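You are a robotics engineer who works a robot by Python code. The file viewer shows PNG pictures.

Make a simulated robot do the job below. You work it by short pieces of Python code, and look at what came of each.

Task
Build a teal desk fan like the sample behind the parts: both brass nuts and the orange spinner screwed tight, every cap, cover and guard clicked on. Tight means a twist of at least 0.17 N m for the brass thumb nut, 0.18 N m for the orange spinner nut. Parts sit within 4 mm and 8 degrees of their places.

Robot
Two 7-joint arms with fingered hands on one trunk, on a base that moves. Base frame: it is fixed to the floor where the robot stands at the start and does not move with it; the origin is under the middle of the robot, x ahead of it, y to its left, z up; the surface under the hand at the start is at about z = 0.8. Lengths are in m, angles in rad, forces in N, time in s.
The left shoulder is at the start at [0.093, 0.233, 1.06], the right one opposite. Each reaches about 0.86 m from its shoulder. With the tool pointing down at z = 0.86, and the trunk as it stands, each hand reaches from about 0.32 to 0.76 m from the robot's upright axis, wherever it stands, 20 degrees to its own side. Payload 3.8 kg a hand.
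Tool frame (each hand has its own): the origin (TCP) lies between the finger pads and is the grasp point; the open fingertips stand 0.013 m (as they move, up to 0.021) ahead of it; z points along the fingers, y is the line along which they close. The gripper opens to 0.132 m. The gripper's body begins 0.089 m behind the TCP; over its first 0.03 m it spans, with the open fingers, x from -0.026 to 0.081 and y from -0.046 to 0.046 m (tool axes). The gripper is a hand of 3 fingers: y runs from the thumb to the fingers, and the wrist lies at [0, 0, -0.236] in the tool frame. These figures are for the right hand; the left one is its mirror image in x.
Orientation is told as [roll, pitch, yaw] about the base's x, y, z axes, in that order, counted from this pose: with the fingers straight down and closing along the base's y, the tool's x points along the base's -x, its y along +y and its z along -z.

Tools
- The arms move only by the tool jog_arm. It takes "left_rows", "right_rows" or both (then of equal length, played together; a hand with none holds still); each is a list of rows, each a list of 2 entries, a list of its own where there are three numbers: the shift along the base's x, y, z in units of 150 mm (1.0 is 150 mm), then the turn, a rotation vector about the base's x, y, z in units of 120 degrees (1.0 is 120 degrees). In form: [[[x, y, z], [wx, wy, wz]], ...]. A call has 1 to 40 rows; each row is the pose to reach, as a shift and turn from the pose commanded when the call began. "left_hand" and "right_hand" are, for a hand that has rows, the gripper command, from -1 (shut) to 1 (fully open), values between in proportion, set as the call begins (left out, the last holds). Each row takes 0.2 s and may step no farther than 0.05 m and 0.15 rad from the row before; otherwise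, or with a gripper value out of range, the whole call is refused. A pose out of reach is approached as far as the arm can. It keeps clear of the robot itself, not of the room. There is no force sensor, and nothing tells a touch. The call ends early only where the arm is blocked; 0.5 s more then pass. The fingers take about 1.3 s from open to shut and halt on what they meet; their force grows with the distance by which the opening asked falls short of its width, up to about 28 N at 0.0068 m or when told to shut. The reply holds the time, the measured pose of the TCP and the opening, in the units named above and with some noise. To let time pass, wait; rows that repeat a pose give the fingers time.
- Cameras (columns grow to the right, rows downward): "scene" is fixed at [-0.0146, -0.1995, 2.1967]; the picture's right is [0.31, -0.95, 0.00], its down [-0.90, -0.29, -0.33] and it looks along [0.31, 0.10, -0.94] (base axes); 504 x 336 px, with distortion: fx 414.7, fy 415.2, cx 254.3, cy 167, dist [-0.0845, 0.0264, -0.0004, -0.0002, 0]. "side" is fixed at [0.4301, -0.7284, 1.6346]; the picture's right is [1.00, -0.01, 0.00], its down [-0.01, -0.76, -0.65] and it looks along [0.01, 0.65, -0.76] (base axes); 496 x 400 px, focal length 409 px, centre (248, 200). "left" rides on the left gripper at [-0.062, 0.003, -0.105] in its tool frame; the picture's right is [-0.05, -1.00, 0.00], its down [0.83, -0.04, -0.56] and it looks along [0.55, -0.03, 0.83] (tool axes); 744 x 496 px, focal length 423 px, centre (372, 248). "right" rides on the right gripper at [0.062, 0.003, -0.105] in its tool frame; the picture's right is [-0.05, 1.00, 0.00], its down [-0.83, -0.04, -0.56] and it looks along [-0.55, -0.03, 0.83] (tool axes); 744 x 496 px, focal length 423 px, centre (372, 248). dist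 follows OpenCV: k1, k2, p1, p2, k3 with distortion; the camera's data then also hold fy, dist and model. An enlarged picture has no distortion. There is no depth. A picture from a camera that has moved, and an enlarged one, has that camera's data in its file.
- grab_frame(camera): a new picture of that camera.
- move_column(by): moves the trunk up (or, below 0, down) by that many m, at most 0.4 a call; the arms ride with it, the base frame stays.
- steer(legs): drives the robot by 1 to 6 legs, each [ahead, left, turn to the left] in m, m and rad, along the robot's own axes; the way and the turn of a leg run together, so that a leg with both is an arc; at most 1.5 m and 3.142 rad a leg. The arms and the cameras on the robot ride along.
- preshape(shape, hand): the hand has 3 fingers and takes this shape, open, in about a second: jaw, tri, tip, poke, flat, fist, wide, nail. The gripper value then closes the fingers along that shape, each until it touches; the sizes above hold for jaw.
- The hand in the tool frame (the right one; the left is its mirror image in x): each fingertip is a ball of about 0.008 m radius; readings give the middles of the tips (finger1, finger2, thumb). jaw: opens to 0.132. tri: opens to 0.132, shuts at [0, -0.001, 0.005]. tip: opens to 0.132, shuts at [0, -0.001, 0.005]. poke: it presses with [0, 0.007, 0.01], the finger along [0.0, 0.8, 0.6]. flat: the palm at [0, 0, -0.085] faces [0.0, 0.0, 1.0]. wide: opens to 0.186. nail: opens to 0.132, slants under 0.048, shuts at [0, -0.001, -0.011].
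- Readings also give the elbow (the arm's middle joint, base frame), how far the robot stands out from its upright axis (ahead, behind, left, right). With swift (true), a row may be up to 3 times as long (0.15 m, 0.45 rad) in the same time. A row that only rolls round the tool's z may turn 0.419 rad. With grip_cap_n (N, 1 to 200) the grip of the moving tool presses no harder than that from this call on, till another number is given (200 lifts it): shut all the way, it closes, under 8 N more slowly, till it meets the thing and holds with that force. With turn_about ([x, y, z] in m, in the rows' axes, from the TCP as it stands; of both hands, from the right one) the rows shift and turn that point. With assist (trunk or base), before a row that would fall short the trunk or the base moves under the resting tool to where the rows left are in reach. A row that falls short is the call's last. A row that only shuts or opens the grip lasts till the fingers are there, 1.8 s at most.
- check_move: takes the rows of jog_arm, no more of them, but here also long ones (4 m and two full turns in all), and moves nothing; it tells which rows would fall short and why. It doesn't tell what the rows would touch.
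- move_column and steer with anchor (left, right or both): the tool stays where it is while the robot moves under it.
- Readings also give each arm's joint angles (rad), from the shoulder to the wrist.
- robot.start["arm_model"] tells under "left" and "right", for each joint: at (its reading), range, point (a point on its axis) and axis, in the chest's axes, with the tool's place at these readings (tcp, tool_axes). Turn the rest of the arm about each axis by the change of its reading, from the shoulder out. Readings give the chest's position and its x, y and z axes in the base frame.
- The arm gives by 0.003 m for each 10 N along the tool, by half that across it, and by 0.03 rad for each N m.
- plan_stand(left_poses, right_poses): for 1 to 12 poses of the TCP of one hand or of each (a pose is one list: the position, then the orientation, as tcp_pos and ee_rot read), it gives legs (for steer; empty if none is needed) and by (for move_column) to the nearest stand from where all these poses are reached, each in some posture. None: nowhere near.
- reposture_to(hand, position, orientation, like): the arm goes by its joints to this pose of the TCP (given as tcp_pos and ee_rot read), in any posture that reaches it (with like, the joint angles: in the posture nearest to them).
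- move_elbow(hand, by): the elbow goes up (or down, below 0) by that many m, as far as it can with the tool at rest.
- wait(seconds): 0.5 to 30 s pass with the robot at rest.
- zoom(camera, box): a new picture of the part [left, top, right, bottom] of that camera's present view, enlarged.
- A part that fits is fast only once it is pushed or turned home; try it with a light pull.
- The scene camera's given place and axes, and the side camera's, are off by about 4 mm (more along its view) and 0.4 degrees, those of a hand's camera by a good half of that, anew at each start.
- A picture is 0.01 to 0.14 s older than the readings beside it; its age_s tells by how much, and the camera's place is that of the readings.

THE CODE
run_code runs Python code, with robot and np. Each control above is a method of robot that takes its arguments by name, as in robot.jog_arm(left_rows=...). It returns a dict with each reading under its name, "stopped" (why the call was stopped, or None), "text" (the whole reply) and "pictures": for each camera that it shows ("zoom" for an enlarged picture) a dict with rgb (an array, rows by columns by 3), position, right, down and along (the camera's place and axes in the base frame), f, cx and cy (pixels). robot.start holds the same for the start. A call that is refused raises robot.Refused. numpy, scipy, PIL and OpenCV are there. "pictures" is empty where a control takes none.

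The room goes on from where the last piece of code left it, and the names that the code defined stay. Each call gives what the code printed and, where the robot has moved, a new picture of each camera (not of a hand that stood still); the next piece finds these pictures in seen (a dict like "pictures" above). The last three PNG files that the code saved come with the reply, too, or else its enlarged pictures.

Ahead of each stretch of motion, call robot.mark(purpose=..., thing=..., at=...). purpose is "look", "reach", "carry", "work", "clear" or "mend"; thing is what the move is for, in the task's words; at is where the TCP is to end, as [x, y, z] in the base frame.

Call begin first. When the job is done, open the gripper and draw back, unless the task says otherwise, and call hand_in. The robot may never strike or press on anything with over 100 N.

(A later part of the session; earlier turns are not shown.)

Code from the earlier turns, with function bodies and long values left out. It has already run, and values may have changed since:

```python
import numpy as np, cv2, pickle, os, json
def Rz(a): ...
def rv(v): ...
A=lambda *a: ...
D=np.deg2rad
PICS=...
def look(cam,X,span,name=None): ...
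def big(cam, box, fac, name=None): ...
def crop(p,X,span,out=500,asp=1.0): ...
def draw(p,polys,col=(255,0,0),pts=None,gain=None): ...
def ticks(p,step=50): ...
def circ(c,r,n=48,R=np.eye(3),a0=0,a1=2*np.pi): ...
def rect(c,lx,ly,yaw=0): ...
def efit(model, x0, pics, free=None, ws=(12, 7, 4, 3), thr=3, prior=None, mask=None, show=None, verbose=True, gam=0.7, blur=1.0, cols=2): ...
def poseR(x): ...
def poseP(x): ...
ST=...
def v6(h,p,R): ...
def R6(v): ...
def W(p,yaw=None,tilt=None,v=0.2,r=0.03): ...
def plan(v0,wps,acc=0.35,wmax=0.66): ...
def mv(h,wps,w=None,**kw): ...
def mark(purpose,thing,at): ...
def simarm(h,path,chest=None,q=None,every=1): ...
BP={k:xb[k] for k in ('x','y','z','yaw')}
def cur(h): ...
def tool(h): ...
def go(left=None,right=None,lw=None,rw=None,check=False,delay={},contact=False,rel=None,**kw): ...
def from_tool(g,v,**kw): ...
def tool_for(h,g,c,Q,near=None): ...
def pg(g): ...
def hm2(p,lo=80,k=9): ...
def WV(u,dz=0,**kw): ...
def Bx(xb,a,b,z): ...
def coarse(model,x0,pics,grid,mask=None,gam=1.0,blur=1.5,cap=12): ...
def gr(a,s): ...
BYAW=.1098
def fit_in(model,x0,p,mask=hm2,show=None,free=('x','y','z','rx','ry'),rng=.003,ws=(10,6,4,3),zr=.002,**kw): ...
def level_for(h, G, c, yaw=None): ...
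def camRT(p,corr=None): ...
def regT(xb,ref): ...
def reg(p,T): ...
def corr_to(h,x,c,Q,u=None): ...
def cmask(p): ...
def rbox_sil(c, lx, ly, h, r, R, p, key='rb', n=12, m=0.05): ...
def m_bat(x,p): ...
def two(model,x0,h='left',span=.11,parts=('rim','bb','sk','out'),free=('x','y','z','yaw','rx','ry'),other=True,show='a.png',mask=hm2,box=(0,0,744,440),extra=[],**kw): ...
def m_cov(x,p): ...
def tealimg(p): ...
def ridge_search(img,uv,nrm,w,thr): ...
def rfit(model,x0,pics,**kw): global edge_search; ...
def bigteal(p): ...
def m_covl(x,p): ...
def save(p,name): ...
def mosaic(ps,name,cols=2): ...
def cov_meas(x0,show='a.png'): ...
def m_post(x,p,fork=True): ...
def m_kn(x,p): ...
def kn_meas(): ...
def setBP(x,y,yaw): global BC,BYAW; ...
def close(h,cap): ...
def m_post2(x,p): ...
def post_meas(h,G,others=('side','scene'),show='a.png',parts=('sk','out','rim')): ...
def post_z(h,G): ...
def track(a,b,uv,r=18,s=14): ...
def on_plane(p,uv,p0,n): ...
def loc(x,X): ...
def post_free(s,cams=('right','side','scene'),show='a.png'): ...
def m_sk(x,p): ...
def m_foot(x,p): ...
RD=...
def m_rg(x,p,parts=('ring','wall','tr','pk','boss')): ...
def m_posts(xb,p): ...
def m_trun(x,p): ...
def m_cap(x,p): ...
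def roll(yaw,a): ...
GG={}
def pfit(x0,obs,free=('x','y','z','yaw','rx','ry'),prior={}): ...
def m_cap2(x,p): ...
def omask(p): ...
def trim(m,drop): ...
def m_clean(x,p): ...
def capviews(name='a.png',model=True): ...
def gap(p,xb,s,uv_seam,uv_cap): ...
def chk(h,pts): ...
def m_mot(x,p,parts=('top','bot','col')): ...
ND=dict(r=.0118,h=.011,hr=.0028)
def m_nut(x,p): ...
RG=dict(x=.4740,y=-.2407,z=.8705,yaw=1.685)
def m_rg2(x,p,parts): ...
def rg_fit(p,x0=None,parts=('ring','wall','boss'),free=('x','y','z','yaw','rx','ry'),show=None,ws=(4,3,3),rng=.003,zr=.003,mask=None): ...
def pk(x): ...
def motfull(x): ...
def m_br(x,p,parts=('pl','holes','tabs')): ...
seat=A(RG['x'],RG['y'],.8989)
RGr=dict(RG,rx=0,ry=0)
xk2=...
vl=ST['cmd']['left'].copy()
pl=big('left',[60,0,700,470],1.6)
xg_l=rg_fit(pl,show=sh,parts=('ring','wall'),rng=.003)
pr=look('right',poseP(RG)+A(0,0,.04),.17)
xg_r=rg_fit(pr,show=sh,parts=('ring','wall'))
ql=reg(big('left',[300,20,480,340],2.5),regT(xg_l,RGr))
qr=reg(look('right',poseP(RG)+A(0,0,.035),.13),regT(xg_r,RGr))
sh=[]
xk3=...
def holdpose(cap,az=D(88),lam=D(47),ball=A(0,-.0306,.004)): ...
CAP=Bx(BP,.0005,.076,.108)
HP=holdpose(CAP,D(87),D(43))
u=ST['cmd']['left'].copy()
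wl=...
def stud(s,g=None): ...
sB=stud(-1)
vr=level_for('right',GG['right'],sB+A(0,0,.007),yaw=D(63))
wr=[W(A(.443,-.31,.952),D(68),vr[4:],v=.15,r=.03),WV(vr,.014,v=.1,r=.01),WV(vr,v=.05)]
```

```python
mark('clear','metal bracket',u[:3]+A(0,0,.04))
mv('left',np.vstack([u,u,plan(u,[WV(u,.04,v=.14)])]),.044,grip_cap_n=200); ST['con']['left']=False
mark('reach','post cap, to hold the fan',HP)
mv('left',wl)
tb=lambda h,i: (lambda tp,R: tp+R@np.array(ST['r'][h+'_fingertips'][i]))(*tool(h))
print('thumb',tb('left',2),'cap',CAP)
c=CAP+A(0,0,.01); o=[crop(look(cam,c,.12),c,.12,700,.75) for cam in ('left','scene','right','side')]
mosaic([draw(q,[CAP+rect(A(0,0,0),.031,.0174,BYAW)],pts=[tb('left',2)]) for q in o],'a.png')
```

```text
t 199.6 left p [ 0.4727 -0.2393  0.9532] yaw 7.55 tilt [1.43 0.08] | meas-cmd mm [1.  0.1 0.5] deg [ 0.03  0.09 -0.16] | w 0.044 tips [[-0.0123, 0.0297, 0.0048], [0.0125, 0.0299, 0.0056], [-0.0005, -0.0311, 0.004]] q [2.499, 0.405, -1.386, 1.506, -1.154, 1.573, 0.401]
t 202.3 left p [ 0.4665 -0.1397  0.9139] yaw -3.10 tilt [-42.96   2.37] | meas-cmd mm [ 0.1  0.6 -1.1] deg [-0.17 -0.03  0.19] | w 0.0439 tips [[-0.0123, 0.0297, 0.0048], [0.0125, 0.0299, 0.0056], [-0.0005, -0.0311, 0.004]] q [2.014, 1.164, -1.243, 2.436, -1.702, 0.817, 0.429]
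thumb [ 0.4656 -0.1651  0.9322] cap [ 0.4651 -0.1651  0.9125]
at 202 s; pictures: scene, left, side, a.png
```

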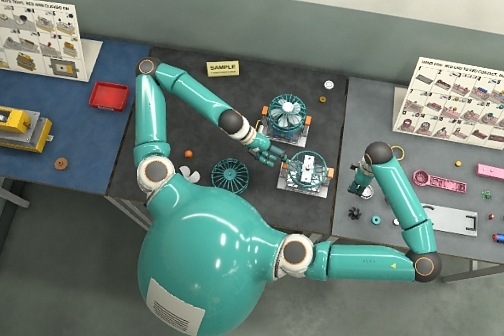

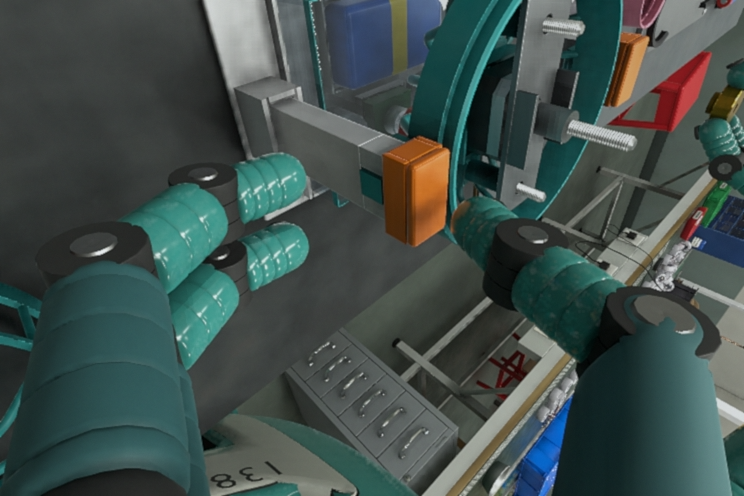

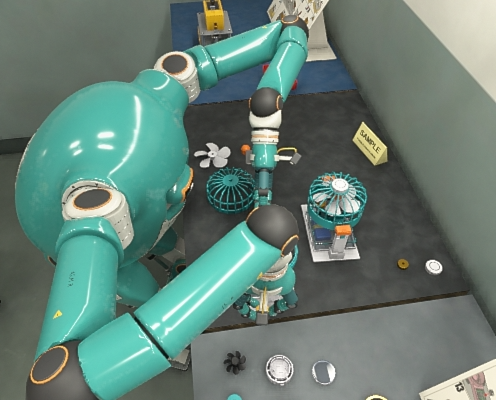

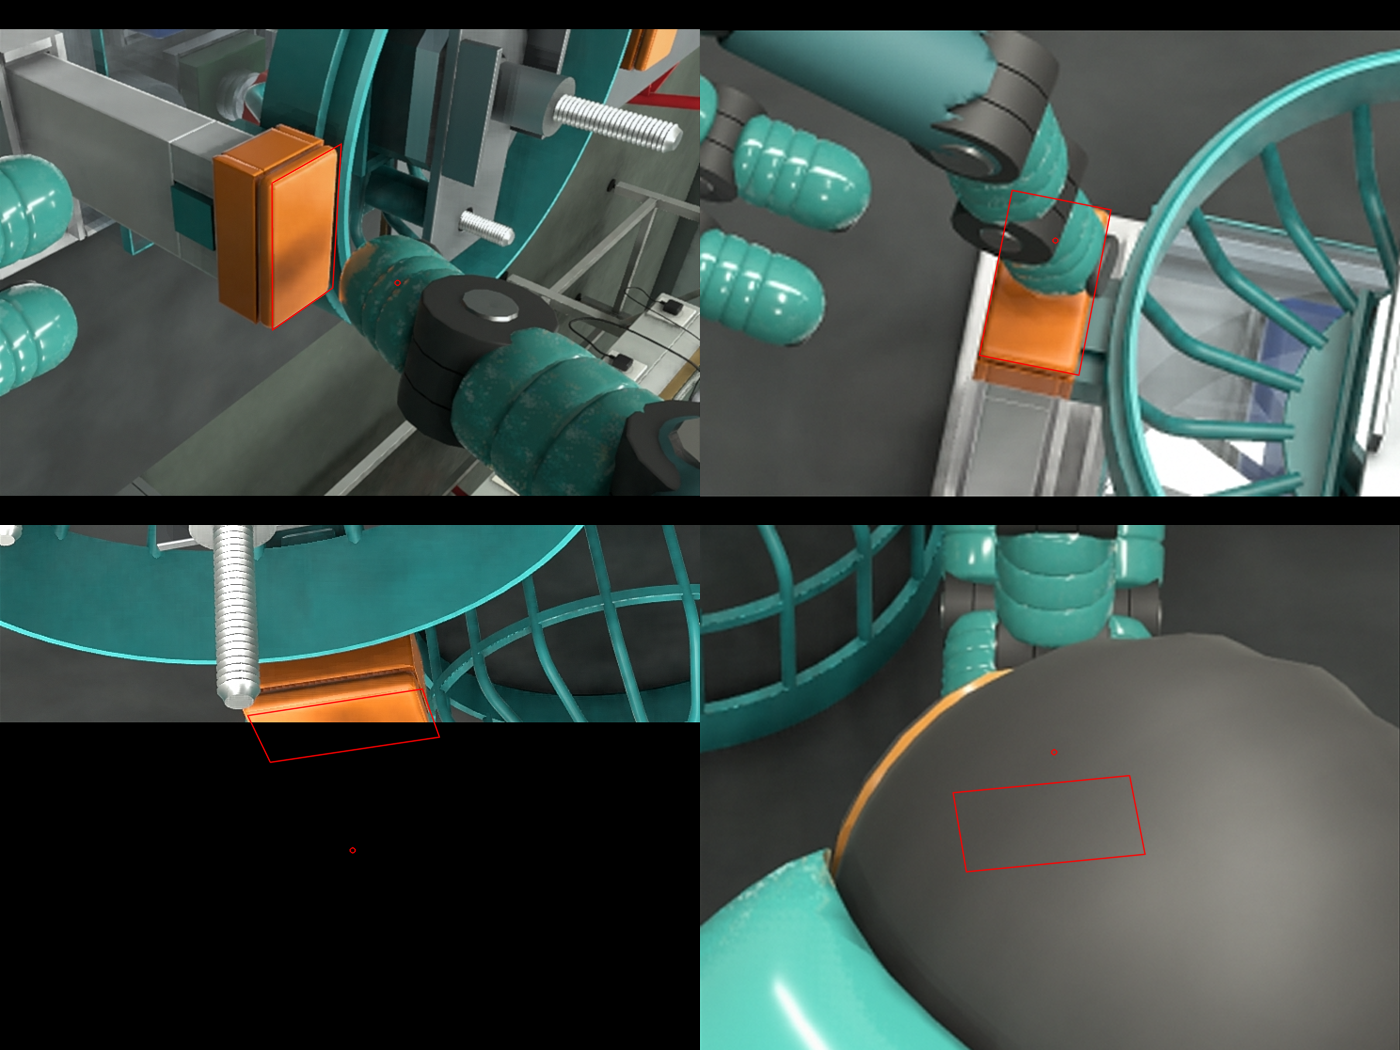

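```python
PICS['left_side1']=big('left',[380,0,700,260],2.5)
hp=ST['cmd']['left'].copy(); hp[2]-=.0117
hp2=hp.copy(); hp2[:3]+=A(0,-.0013,-.0075)
mark('carry','first brass nut',vr)
go(left=[WV(hp,.001,v=.04,r=.001),WV(hp2,v=.02)],right=wr,contact='left')
sh=[]; pr=big('right',[100,100,660,496],1.6); 
o=[draw(pr,m_rg2(RGr,pr,('ring',))),big('left',[400,20,700,280],2.5),crop(look('scene',sB,.14),sB,.14,700,.7)]
mosaic(o,'a.png')
```

```text
t 204.6 left p [ 0.4658 -0.1418  0.8999] yaw -3.24 tilt [-43.82   2.25] | meas-cmd mm [-0.7 -0.8  5.2] deg [-0.14 -0.86 -0.11] | w 0.0453 tips [[-0.0123, 0.0297, 0.0048], [0.0125, 0.0299, 0.0056], [0.0008, -0.0331, 0.0049]] q [1.97, 1.154, -1.253, 2.442, -1.772, 0.801, 0.443]
t 204.6 right p [ 0.4377 -0.2453  0.9349] yaw 62.85 tilt [1.27 2.07] | meas-cmd mm [-0.5 -0.3 -0.5] deg [-0.27  0.14 -0.12] | w 0.0164 tips [[0.012, 0.0134, 0.0046], [-0.0116, 0.0146, 0.0056], [0.0002, -0.0177, 0.0044]] q [2.269, 1.332, -1.278, 2.307, 2.033, -1.564, -1.374]
at 205 s; pictures: scene, right, left, side, a.png
```

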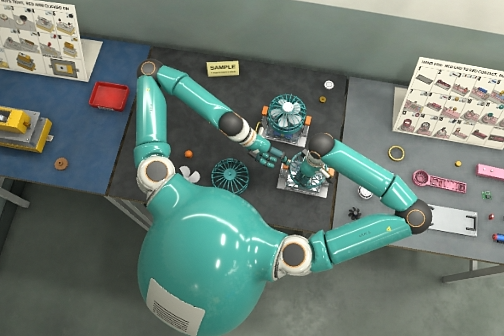

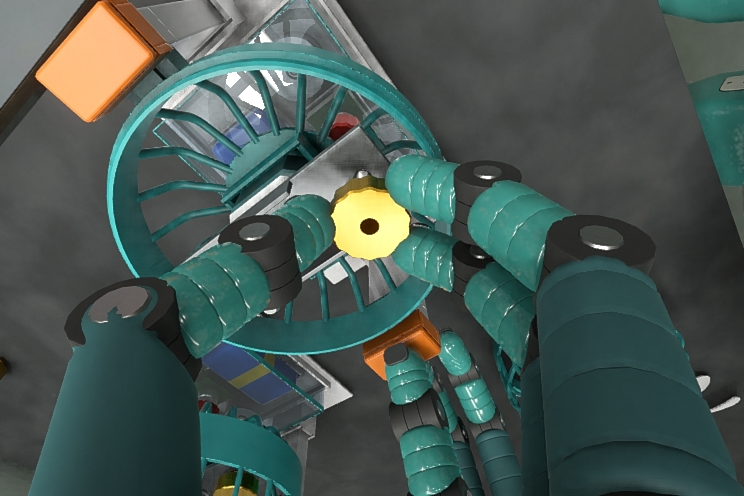

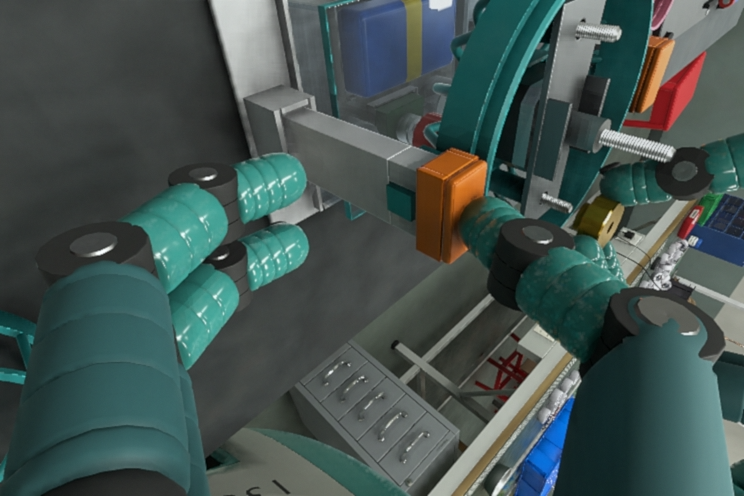

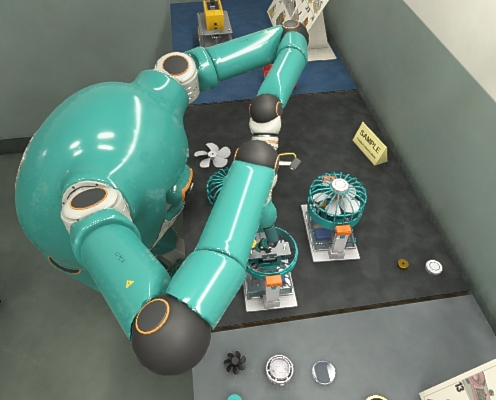

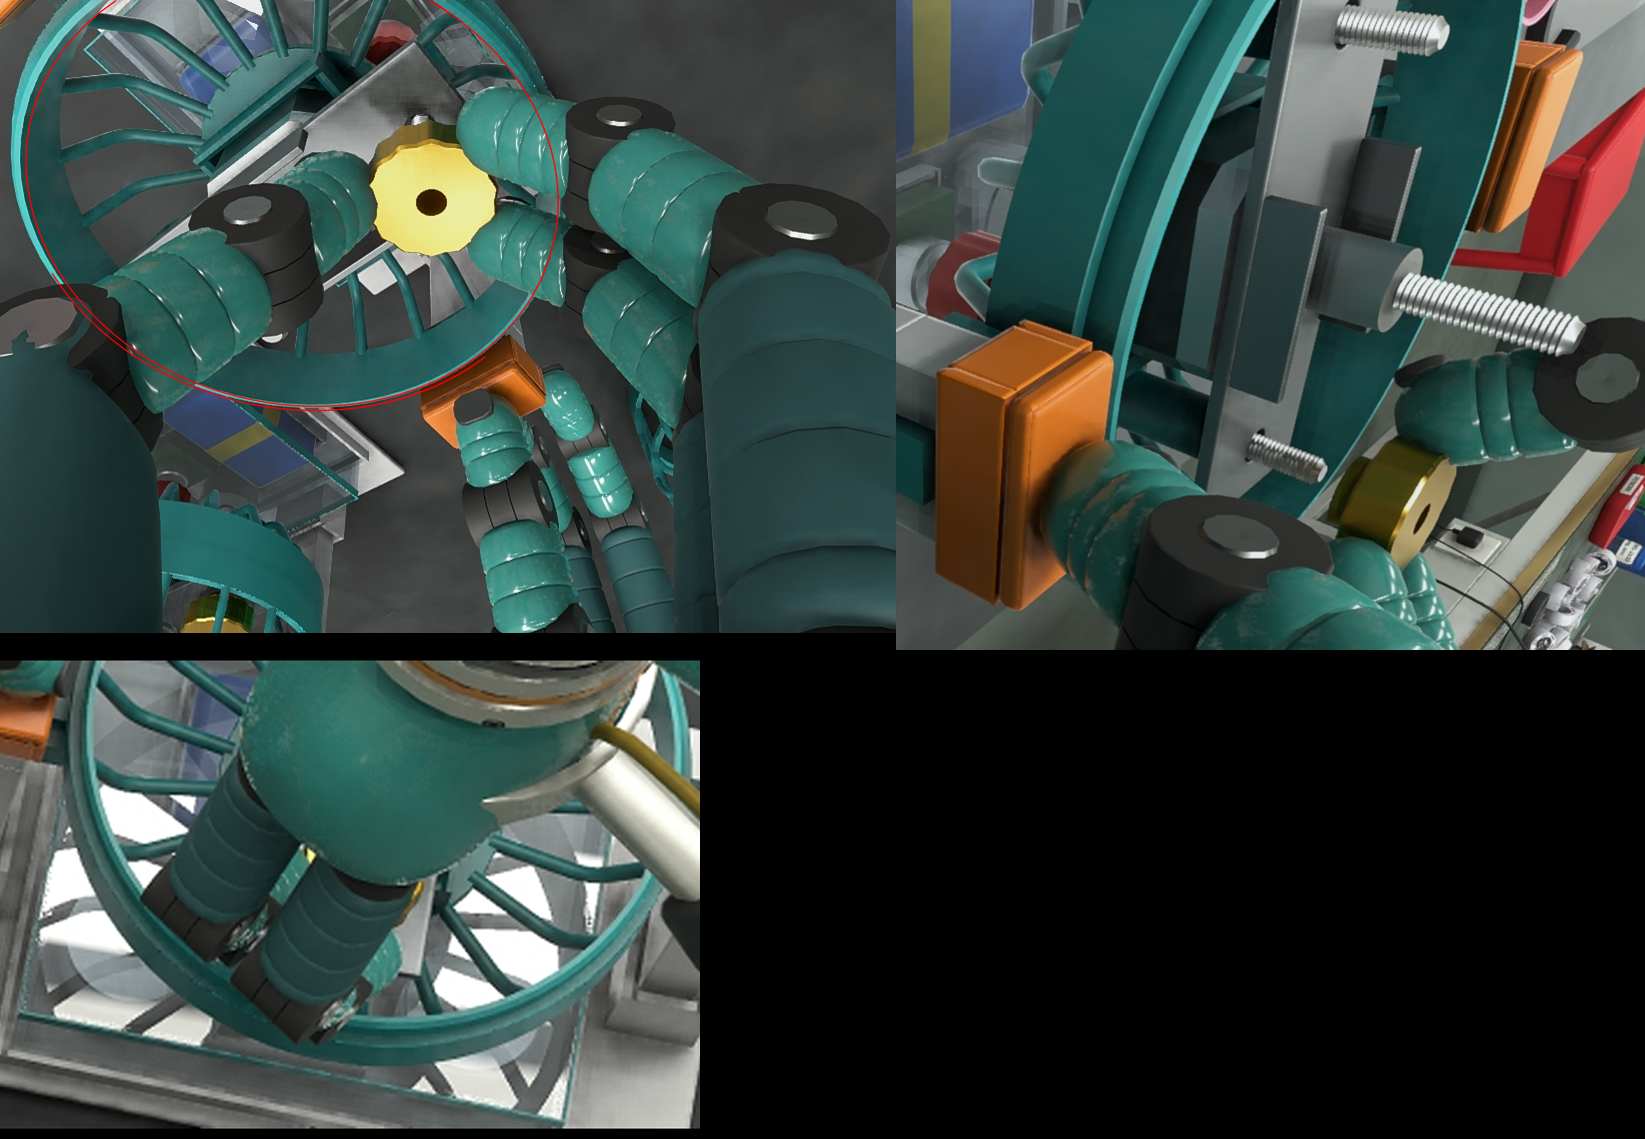

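```python
sh=[]; pr=big('right',[80,20,480,380],1.8); xg_r=rg_fit(pr,show=sh,parts=('ring','wall'),rng=.003)
pn=look('right',sB+A(0,0,.015),.05); xn0=from_tool(GG['right'],cur('right'))
xnr=efit(m_nut,xn0,[pn],free=['x','y','z','rx','ry'],ws=(6,4,3),show=sh,mask=hm2,prior=dict(z=.0005,rx=.02,ry=.02))
print('nut - stud (right cam)',(poseP(xnr)-stud(-1,xg_r))*1000,np.degrees([xnr['rx'],xnr['ry']]))
PICS['ln']=look('left',sB+A(0,0,.004),.06); q=PICS['ln']
def nutfull(x):
    R=poseR(x); c=poseP(x); return [circ(c+R[:,2]*ND['h'],ND['r']-.0006,40,R),circ(c+R[:,2]*ND['h'],ND['hr'],20,R),circ(c+R[:,2]*.003,ND['r'],40,R),circ(c,.007,30,R)]
def studm(g,s):
    R=poseR(g); t=stud(s,g); return [circ(t,.0014,16,R),circ(t-R[:,2]*.002,.0024,16,R),circ(t-R[:,2]*.0128,.0034,16,R)]
sh.append(ticks(draw(draw(q,nutfull(xnr)),studm(xg_r,-1),(0,0,255))))
mosaic(sh,'a.png')
```

```text
{'x': 0.47422, 'y': -0.24173, 'z': 0.87043, 'yaw': 1.68687, 'rx': -0.00116, 'ry': -0.00056} med res 0.47 px, inl 0.89 n 201 sd [ 0.08  0.06  0.1  20.05  1.99  2.07]
{'x': 0.4379, 'y': -0.24486, 'z': 0.92135, 'yaw': -0.38737, 'rx': 0.01422, 'ry': -0.01004} med res 0.76 px, inl 0.71 n 58 sd [ 0.21  0.33  0.43 10.43 10.68]
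nut - stud (right cam) [-0.5361  0.9964  6.9309] [ 0.8149 -0.5752]
at 205 s; pictures: a.png
```

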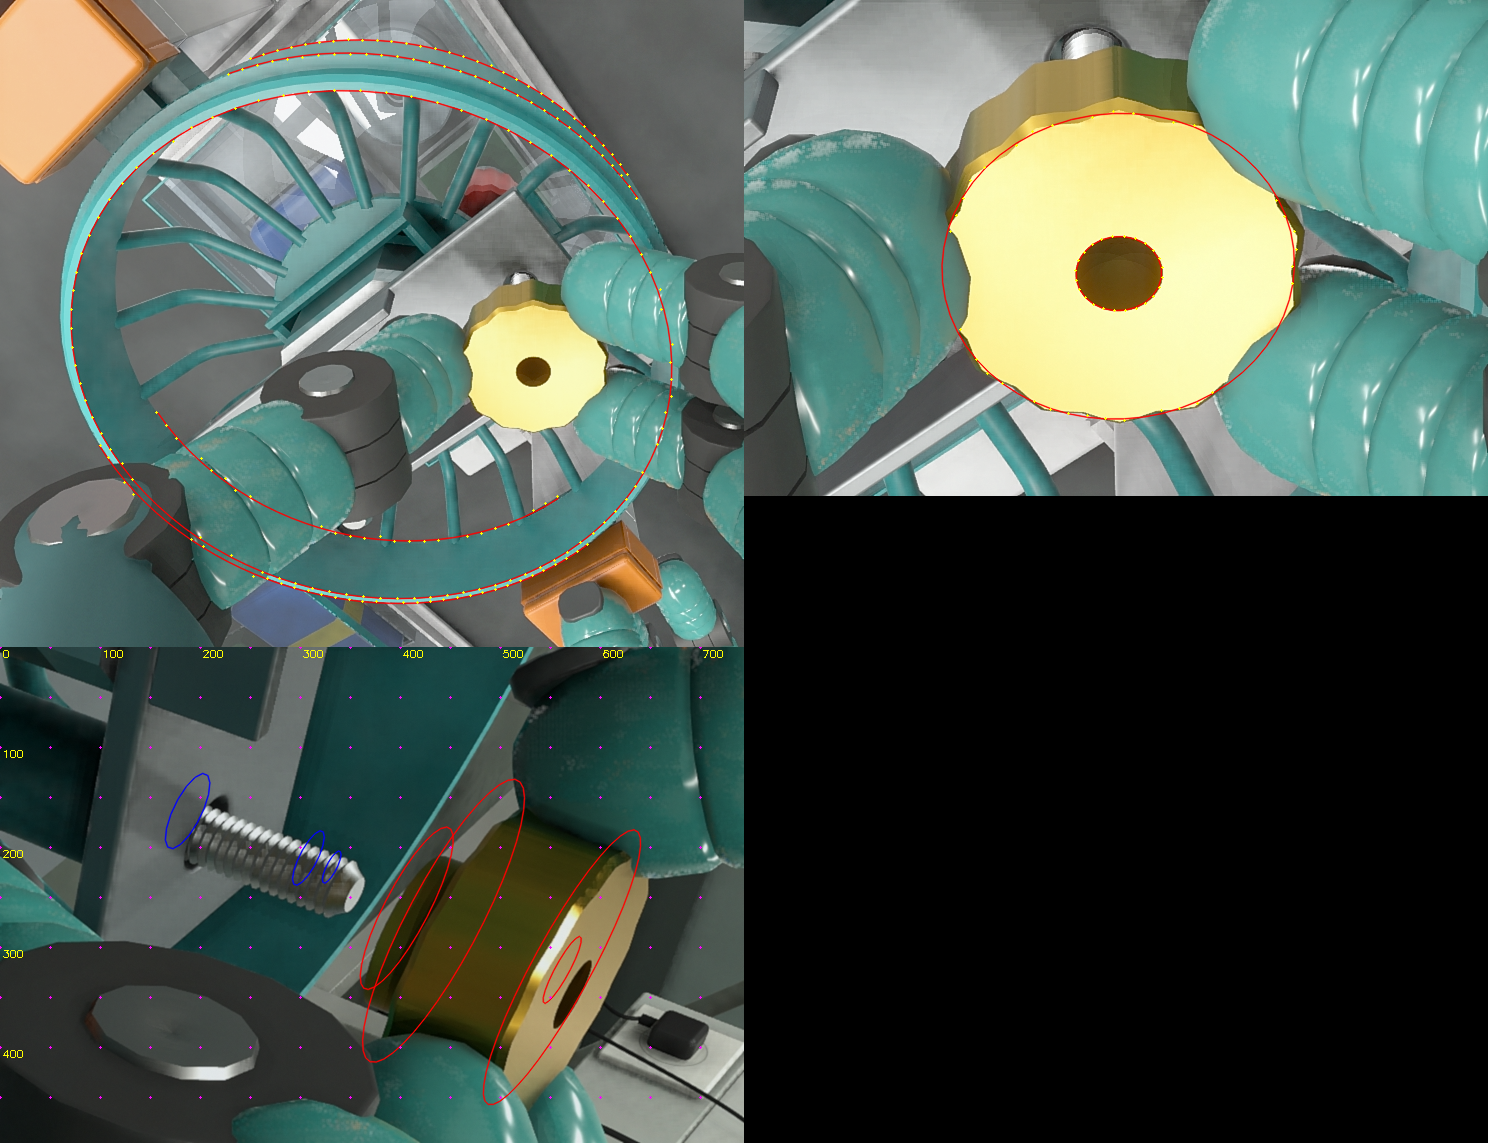

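```python
RG=dict(x=.4742,y=-.2417,z=.8705,yaw=1.6865); sB=stud(-1)
u=cur('right'); u[:3]+=A(.0007,-.0013,0); u0=u.copy(); u0[2]-=.0062    # nut bottom level with the stud tip
mark('carry','first brass nut',u0)
mv('right',[WV(u,-.002,v=.015,r=.001),WV(u0,-.004,v=.015)],contact='right')
def nutviews(s=-1,name='a.png',extra=[]):
    c=stud(s); o=[look('left',c+A(0,0,-.002),.07),look('right',c+A(0,0,.002),.07)]
    mosaic([ticks(q) for q in o]+extra,name); return o
o=nutviews()
```

```text
t 205.9 right p [ 0.4374 -0.2463  0.9253] yaw 62.78 tilt [1.28 2.16] | meas-cmd mm [-1.   0.3  0.7] deg [-0.08  0.01  0.09] | w 0.0167 tips [[0.012, 0.0134, 0.0046], [-0.0116, 0.0146, 0.0056], [0.0002, -0.0177, 0.0044]] q [2.246, 1.333, -1.285, 2.32, 2.009, -1.548, -1.374]
at 206 s; pictures: scene, right, side, a.png
```

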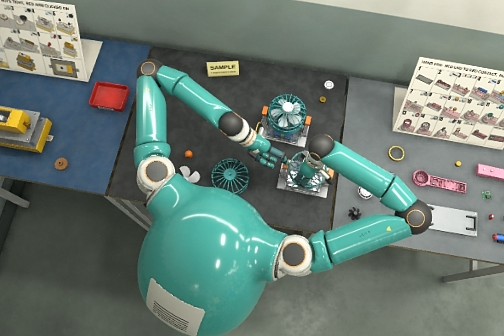

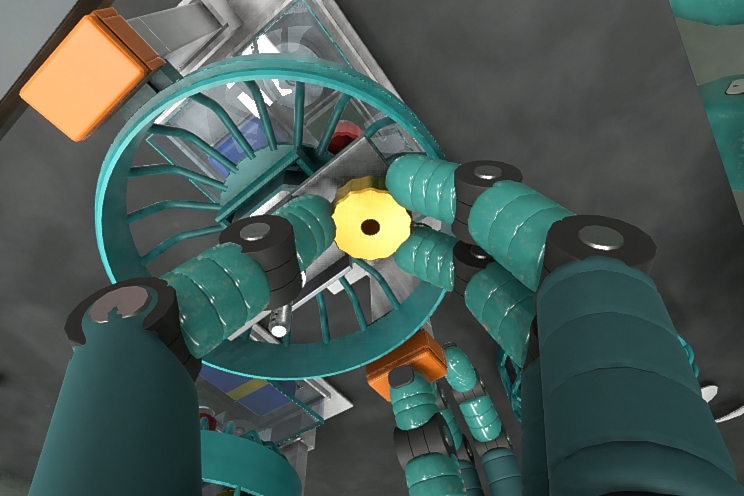

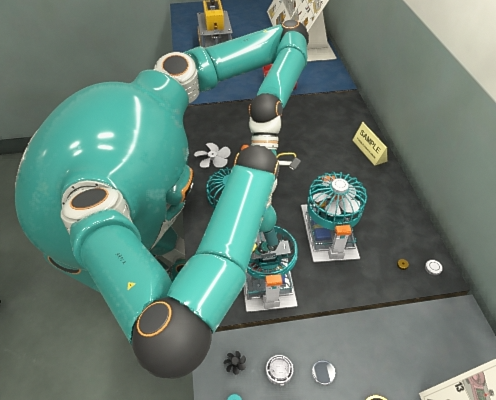

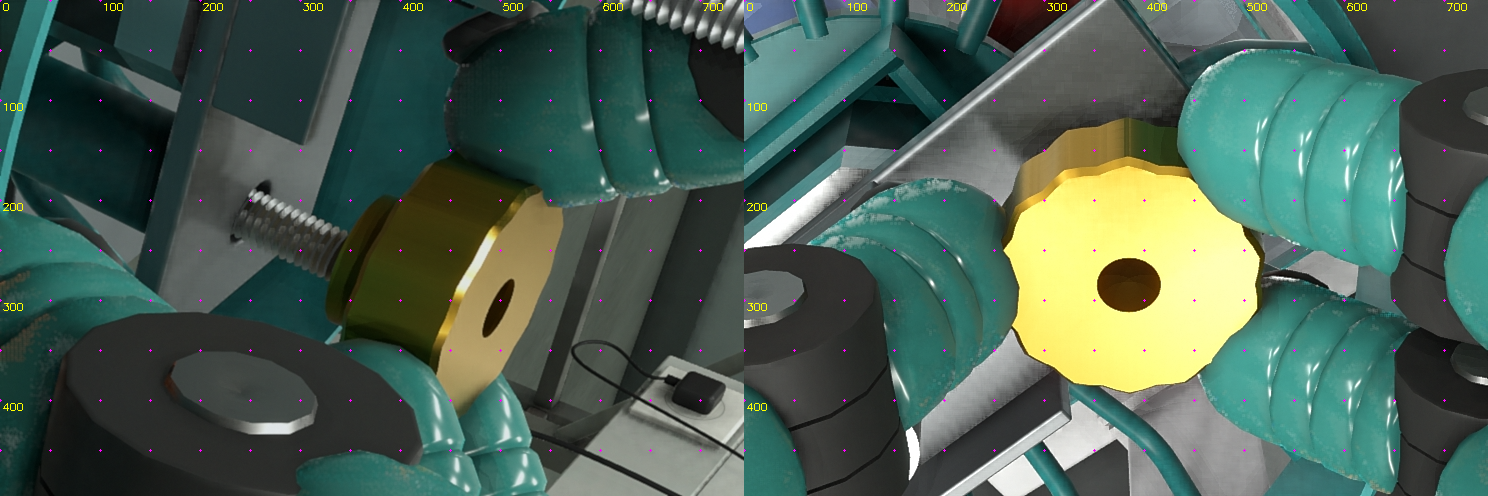

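```python
def rg_fit2(p,x0=None,parts=('ring','wall'),show=None,mask=None):
    m=lambda x,p:m_rg2(x,p,parts); x0=dict(x0 or RG); x0.setdefault('rx',0); x0.setdefault('ry',0)
    x=coarse(m,x0,[p],dict(x=gr(.003,.0004),y=gr(.002,.0004),z=gr(.001,.0005),ry=gr(.075,.015)),mask,gam=.7,blur=1.4)
    return efit(m,x,[p],free=['x','y','z','rx','ry'],ws=(4,3,3),show=show,prior=dict(z=.002,rx=.02,ry=.05),mask=mask)
sh=[]; pr=big('right',[80,20,480,400],1.8); xg_r=rg_fit2(pr,show=sh)
pn=look('right',sB+A(0,0,.008),.05); xn0=from_tool(GG['right'],cur('right'))
xnr=efit(m_nut,xn0,[pn],free=['x','y','z','rx','ry'],ws=(6,4,3),show=sh,mask=hm2,prior=dict(z=.0005,rx=.02,ry=.02))
print('nut - stud (right cam)',(poseP(xnr)-stud(-1,xg_r))*1000,np.degrees([xnr['rx'],xnr['ry']]),'guard tilt',np.degrees([xg_r['rx'],xg_r['ry']]))
l2=big('left',[400,0,700,260],2.5); sh+=[l2]
mosaic(sh,'a.png')
```

```text
{'x': 0.47546, 'y': -0.24063, 'z': 0.87106, 'yaw': 1.6865, 'rx': 0.00963, 'ry': -0.07659} med res 0.43 px, inl 0.91 n 191 sd [0.08 0.06 0.09 1.87 2.09]
{'x': 0.43739, 'y': -0.24564, 'z': 0.91186, 'yaw': -0.38873, 'rx': 0.01115, 'ry': 0.00251} med res 0.72 px, inl 0.68 n 56 sd [ 0.19  0.34  0.42 11.93 10.49]
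nut - stud (right cam) [ 0.949  -0.4417 -0.2951] [0.639  0.1439] guard tilt [ 0.5518 -4.3882]
at 206 s; pictures: a.png
```

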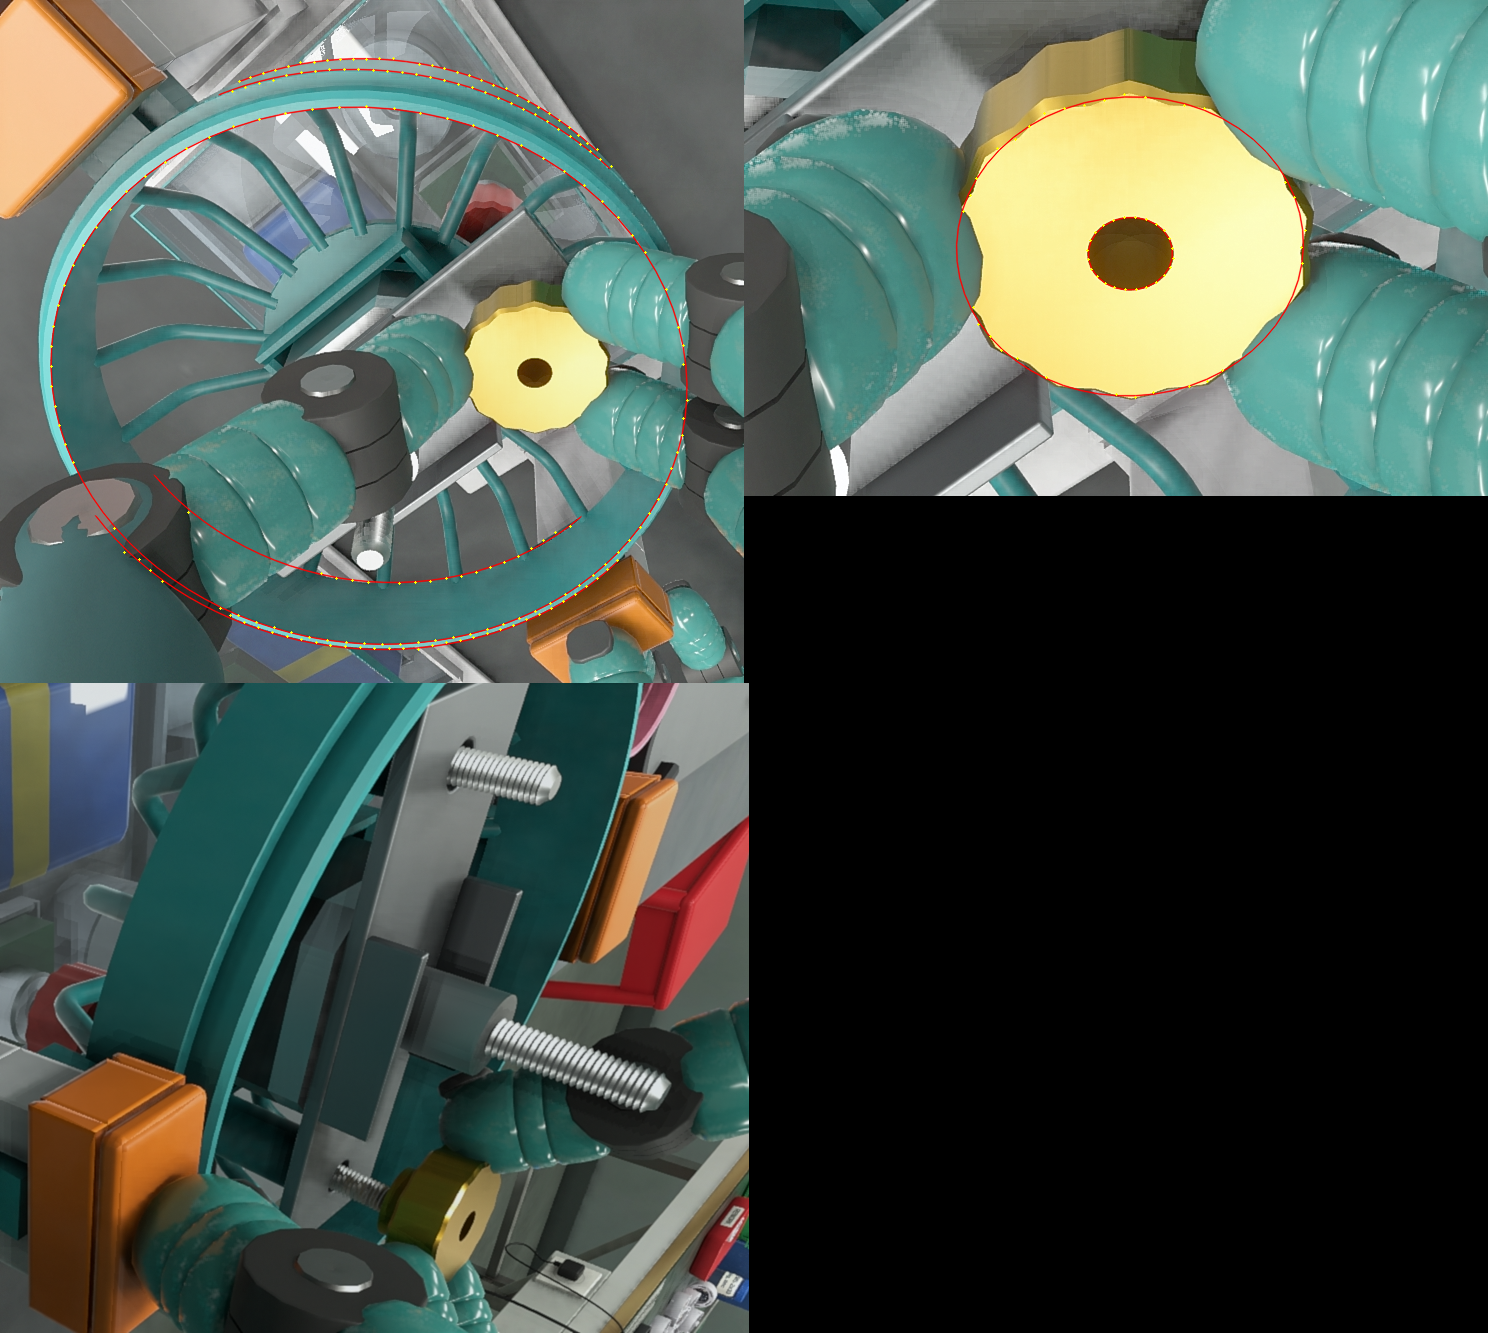

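```python
tp,R=tool('right'); GG['right']=(R.T@(poseP(xnr)-tp),GG['right'][1]); pg(GG['right'])
def nutpose(g,s,d,yaw,G_=None,h='right'):
    # tool pose with the held nut on the axis of stud s of guard g, its bottom d above the stud's tip; yaw: the tool's
    G_=G_ or GG[h]; Q=rv([g.get('rx',0),g.get('ry',0),0]); u=np.r_[0,0,0,yaw,0,0]; x=from_tool(G_,u)
    return tool_for(h,G_,stud(s,g)+Q[:,2]*d,Q@Rz(x['yaw']),near=yaw)
y0=cur('right')[3]; v1=nutpose(xg_r,-1,-.0003,y0); v2=nutpose(xg_r,-1,-.0035,y0); print(v1,v2,np.degrees(v2[3:]),ST['cmd']['right'],cur('right'))
mark('work','first brass nut',v2)
mv('right',[WV(v1,v=.01,r=.0005),WV(v2,v=.008)],contact='right')
def nutstate(s=-1,g0=None,name='a.png',box=(80,20,660,440)):
    sh=[]; pr=big('right',list(box),1.6); g=rg_fit2(pr,x0=g0,show=sh)
    xn0=from_tool(GG['right'],cur('right')); pn=look('right',poseP(xn0)+A(0,0,.01),.05)
    xn=fit_in(m_nut,xn0,[pn],free=['x','y','z','rx','ry'],ws=(6,4,3),show=sh,mask=hm2,prior=dict(z=.0005,rx=.02,ry=.02),zr=0,rng=.002,verbose=False)
    print('nut - stud tip, guard axes mm',rv([g['rx'],g['ry'],0]).T@(poseP(xn)-stud(s,g))*1000,'nut tilt',np.degrees([xn['rx'],xn['ry']]),'guard tilt',np.degrees([g['rx'],g['ry']]))
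    l=look('left',stud(s)+A(0,0,-.002),.07); mosaic(sh+[ticks(l)],name); return g,xn,l
g,xn,l=nutstate()
```

```text
in hand mm [-0.57 -0.25 13.48] axis tilt deg [-0.09  2.44] x-axis [-0.0864 -0.9954 -0.0424]
[ 0.4355 -0.246   0.9253  1.0966  0.0305 -0.0393] [ 0.4357 -0.246   0.9221  1.0966  0.0305 -0.0393] [62.8319  1.7479 -2.2524] [ 0.4384 -0.2466  0.9247  1.097   0.0222  0.0361] [ 0.4374 -0.2463  0.9253  1.0956  0.0224  0.0377]
t 207.5 right p [ 0.4355 -0.2457  0.9224] yaw 62.90 tilt [ 1.85 -2.04] | meas-cmd mm [-0.2  0.3  0.4] deg [0.07 0.1  0.21] | w 0.0167 tips [[0.012, 0.0134, 0.0046], [-0.0116, 0.0146, 0.0056], [0.0002, -0.0177, 0.0044]] q [2.26, 1.368, -1.295, 2.393, 1.953, -1.494, -1.339]
{'x': 0.47522, 'y': -0.24017, 'z': 0.87157, 'yaw': 1.6865, 'rx': 0.00671, 'ry': -0.05982} med res 0.39 px, inl 0.86 n 194 sd [0.09 0.06 0.09 1.79 1.99]
nut - stud tip, guard axes mm [-1.0323 -1.1831 -3.0657] nut tilt [ 0.7471 -4.038 ] guard tilt [ 0.3842 -3.4276]
at 207 s; pictures: scene, right, side, a.png
```

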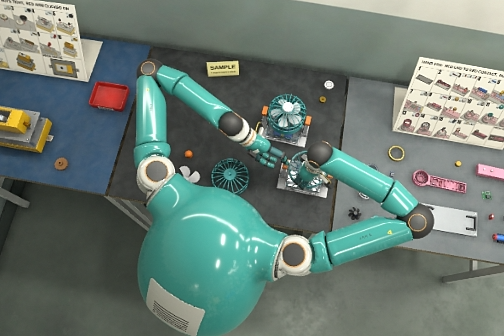

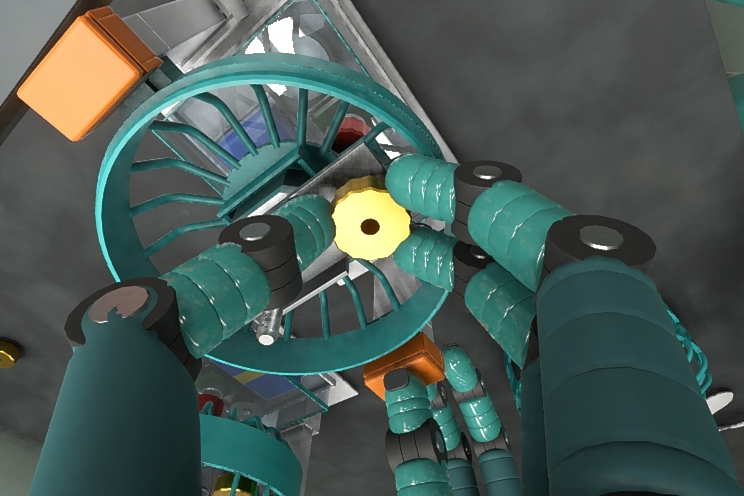

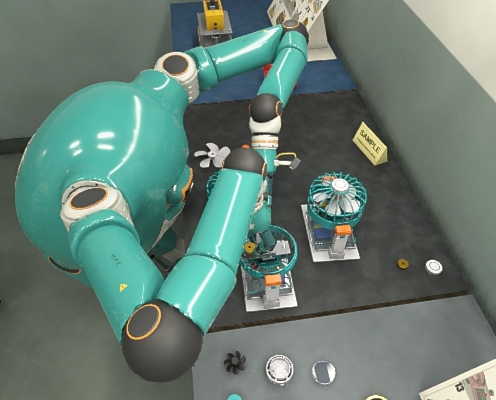

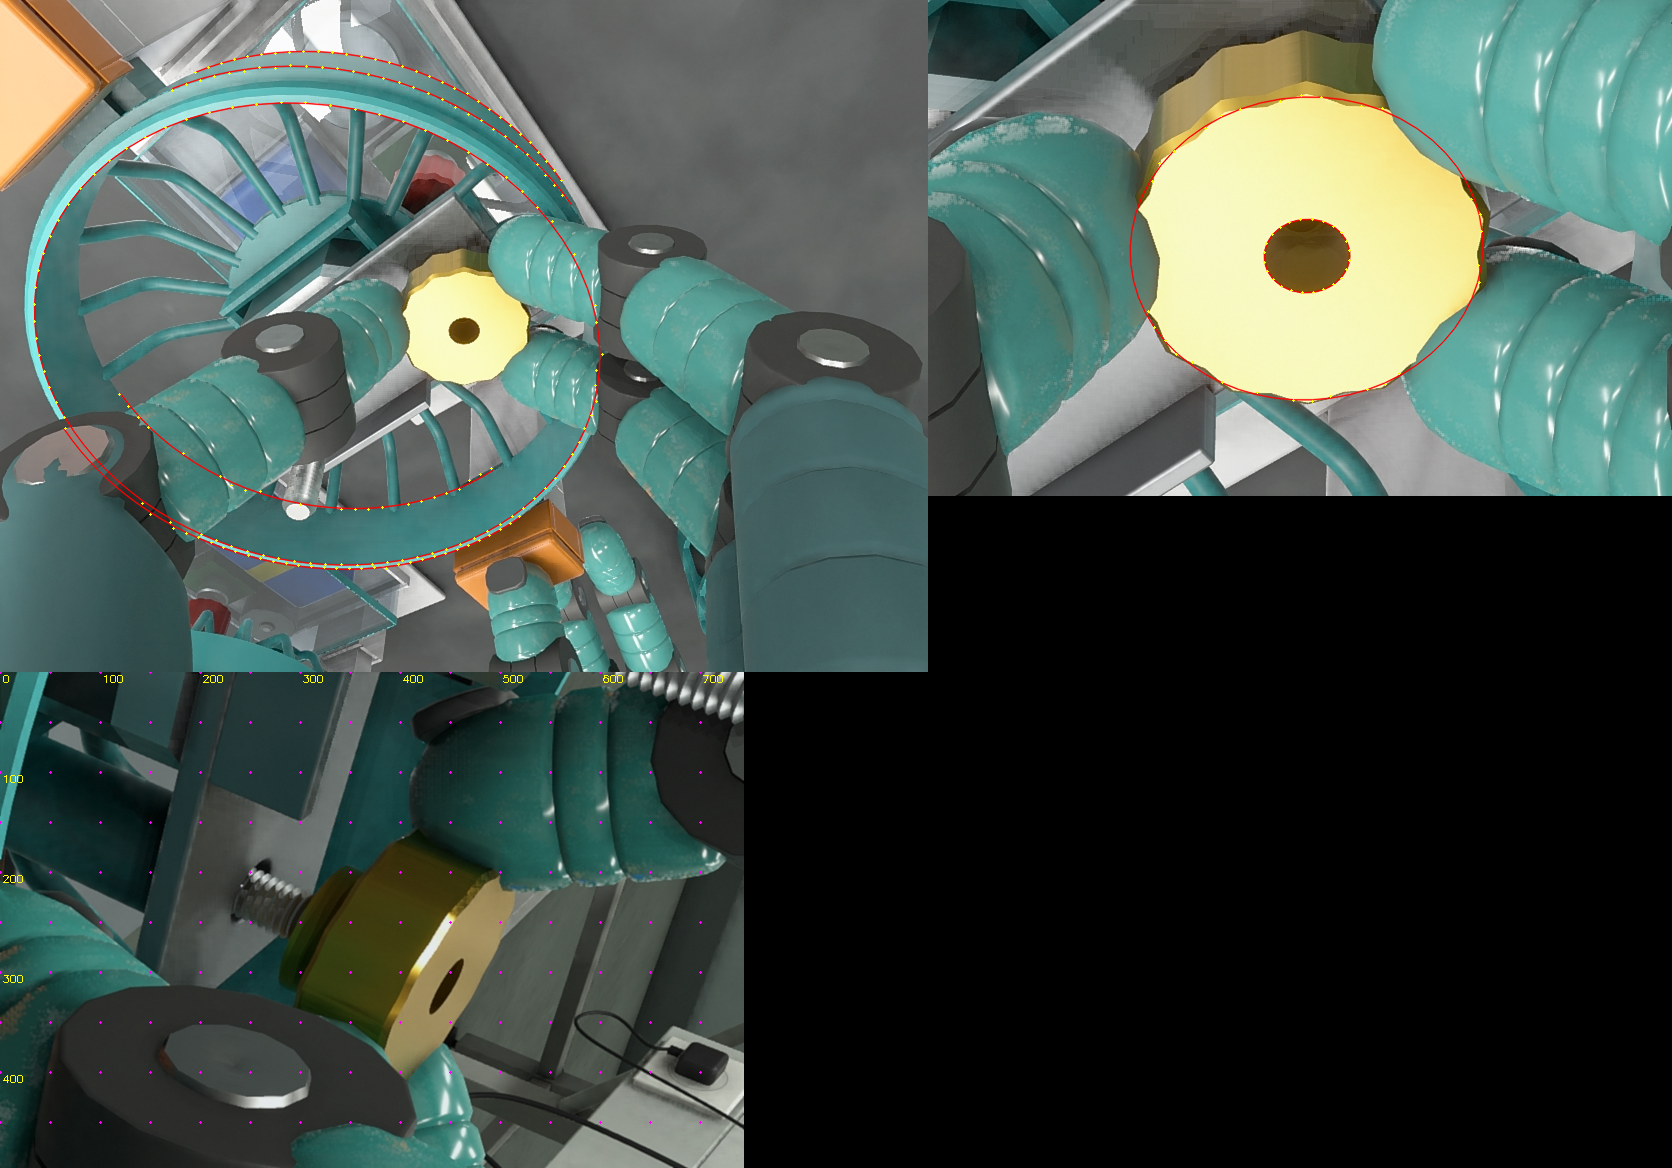

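```python
def screw(v0,c,ax,dpsi,dz,h='right',step=.14,n=None):
    n=n or max(2,int(np.ceil(abs(dpsi)/step-1e-9))); out=[]; Rs=R6(v0)
    for s in np.linspace(0,1,n+1)[1:]:
        Q=rv(ax*dpsi*s); v=v6(h,c+Q@(v0[:3]-c)+ax*dz*s,Q@Rs); v[3]+=2*np.pi*np.round((v0[3]+dpsi*s-v[3])/(2*np.pi)); out.append(v)
    return np.array(out)
def gapL(l,uv_nut,uv_hole=(252,219)):
    return round(float(np.hypot(uv_nut[0]-uv_hole[0],uv_nut[1]-uv_hole[1])/10.63*1.012-12.2),2)
v0=ST['cmd']['right'].copy(); x=from_tool(GG['right'],v0); ax=poseR(x)[:,2]; print(np.degrees(ax[:2]))
pth=screw(v0,poseP(x),ax,D(-45),-.0045)
mv('right',pth,check=True)
mv('right',pth,contact='right')
g,xn,l=nutstate(g0=g)
```

```text
[-4.3839 -0.5512]
6 rows: every row is in reach
right fingertips at the last pose, as now bent (base frame): [[0.42, -0.237, 0.912], [0.443, -0.229, 0.913], [0.441, -0.263, 0.913]]
t 209.1 right p [ 0.4367 -0.245   0.9187] yaw 17.61 tilt [ 3.1  -3.78] | meas-cmd mm [1.2 0.7 1.1] deg [-0.26  0.19 -0.06] | w 0.0167 tips [[0.012, 0.0134, 0.0046], [-0.0116, 0.0146, 0.0056], [0.0002, -0.0177, 0.0044]] q [2.292, 1.398, -1.356, 2.423, 1.923, -1.429, -0.555]
{'x': 0.4764, 'y': -0.24048, 'z': 0.87141, 'yaw': 1.6865, 'rx': 0.00769, 'ry': -0.0639} med res 0.41 px, inl 0.93 n 194 sd [0.12 0.07 0.12 1.85 1.74]
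nut - stud tip, guard axes mm [-0.8055  0.23   -7.3451] nut tilt [ 0.392  -3.3469] guard tilt [ 0.4406 -3.6612]
at 209 s; pictures: scene, right, side, a.png
```

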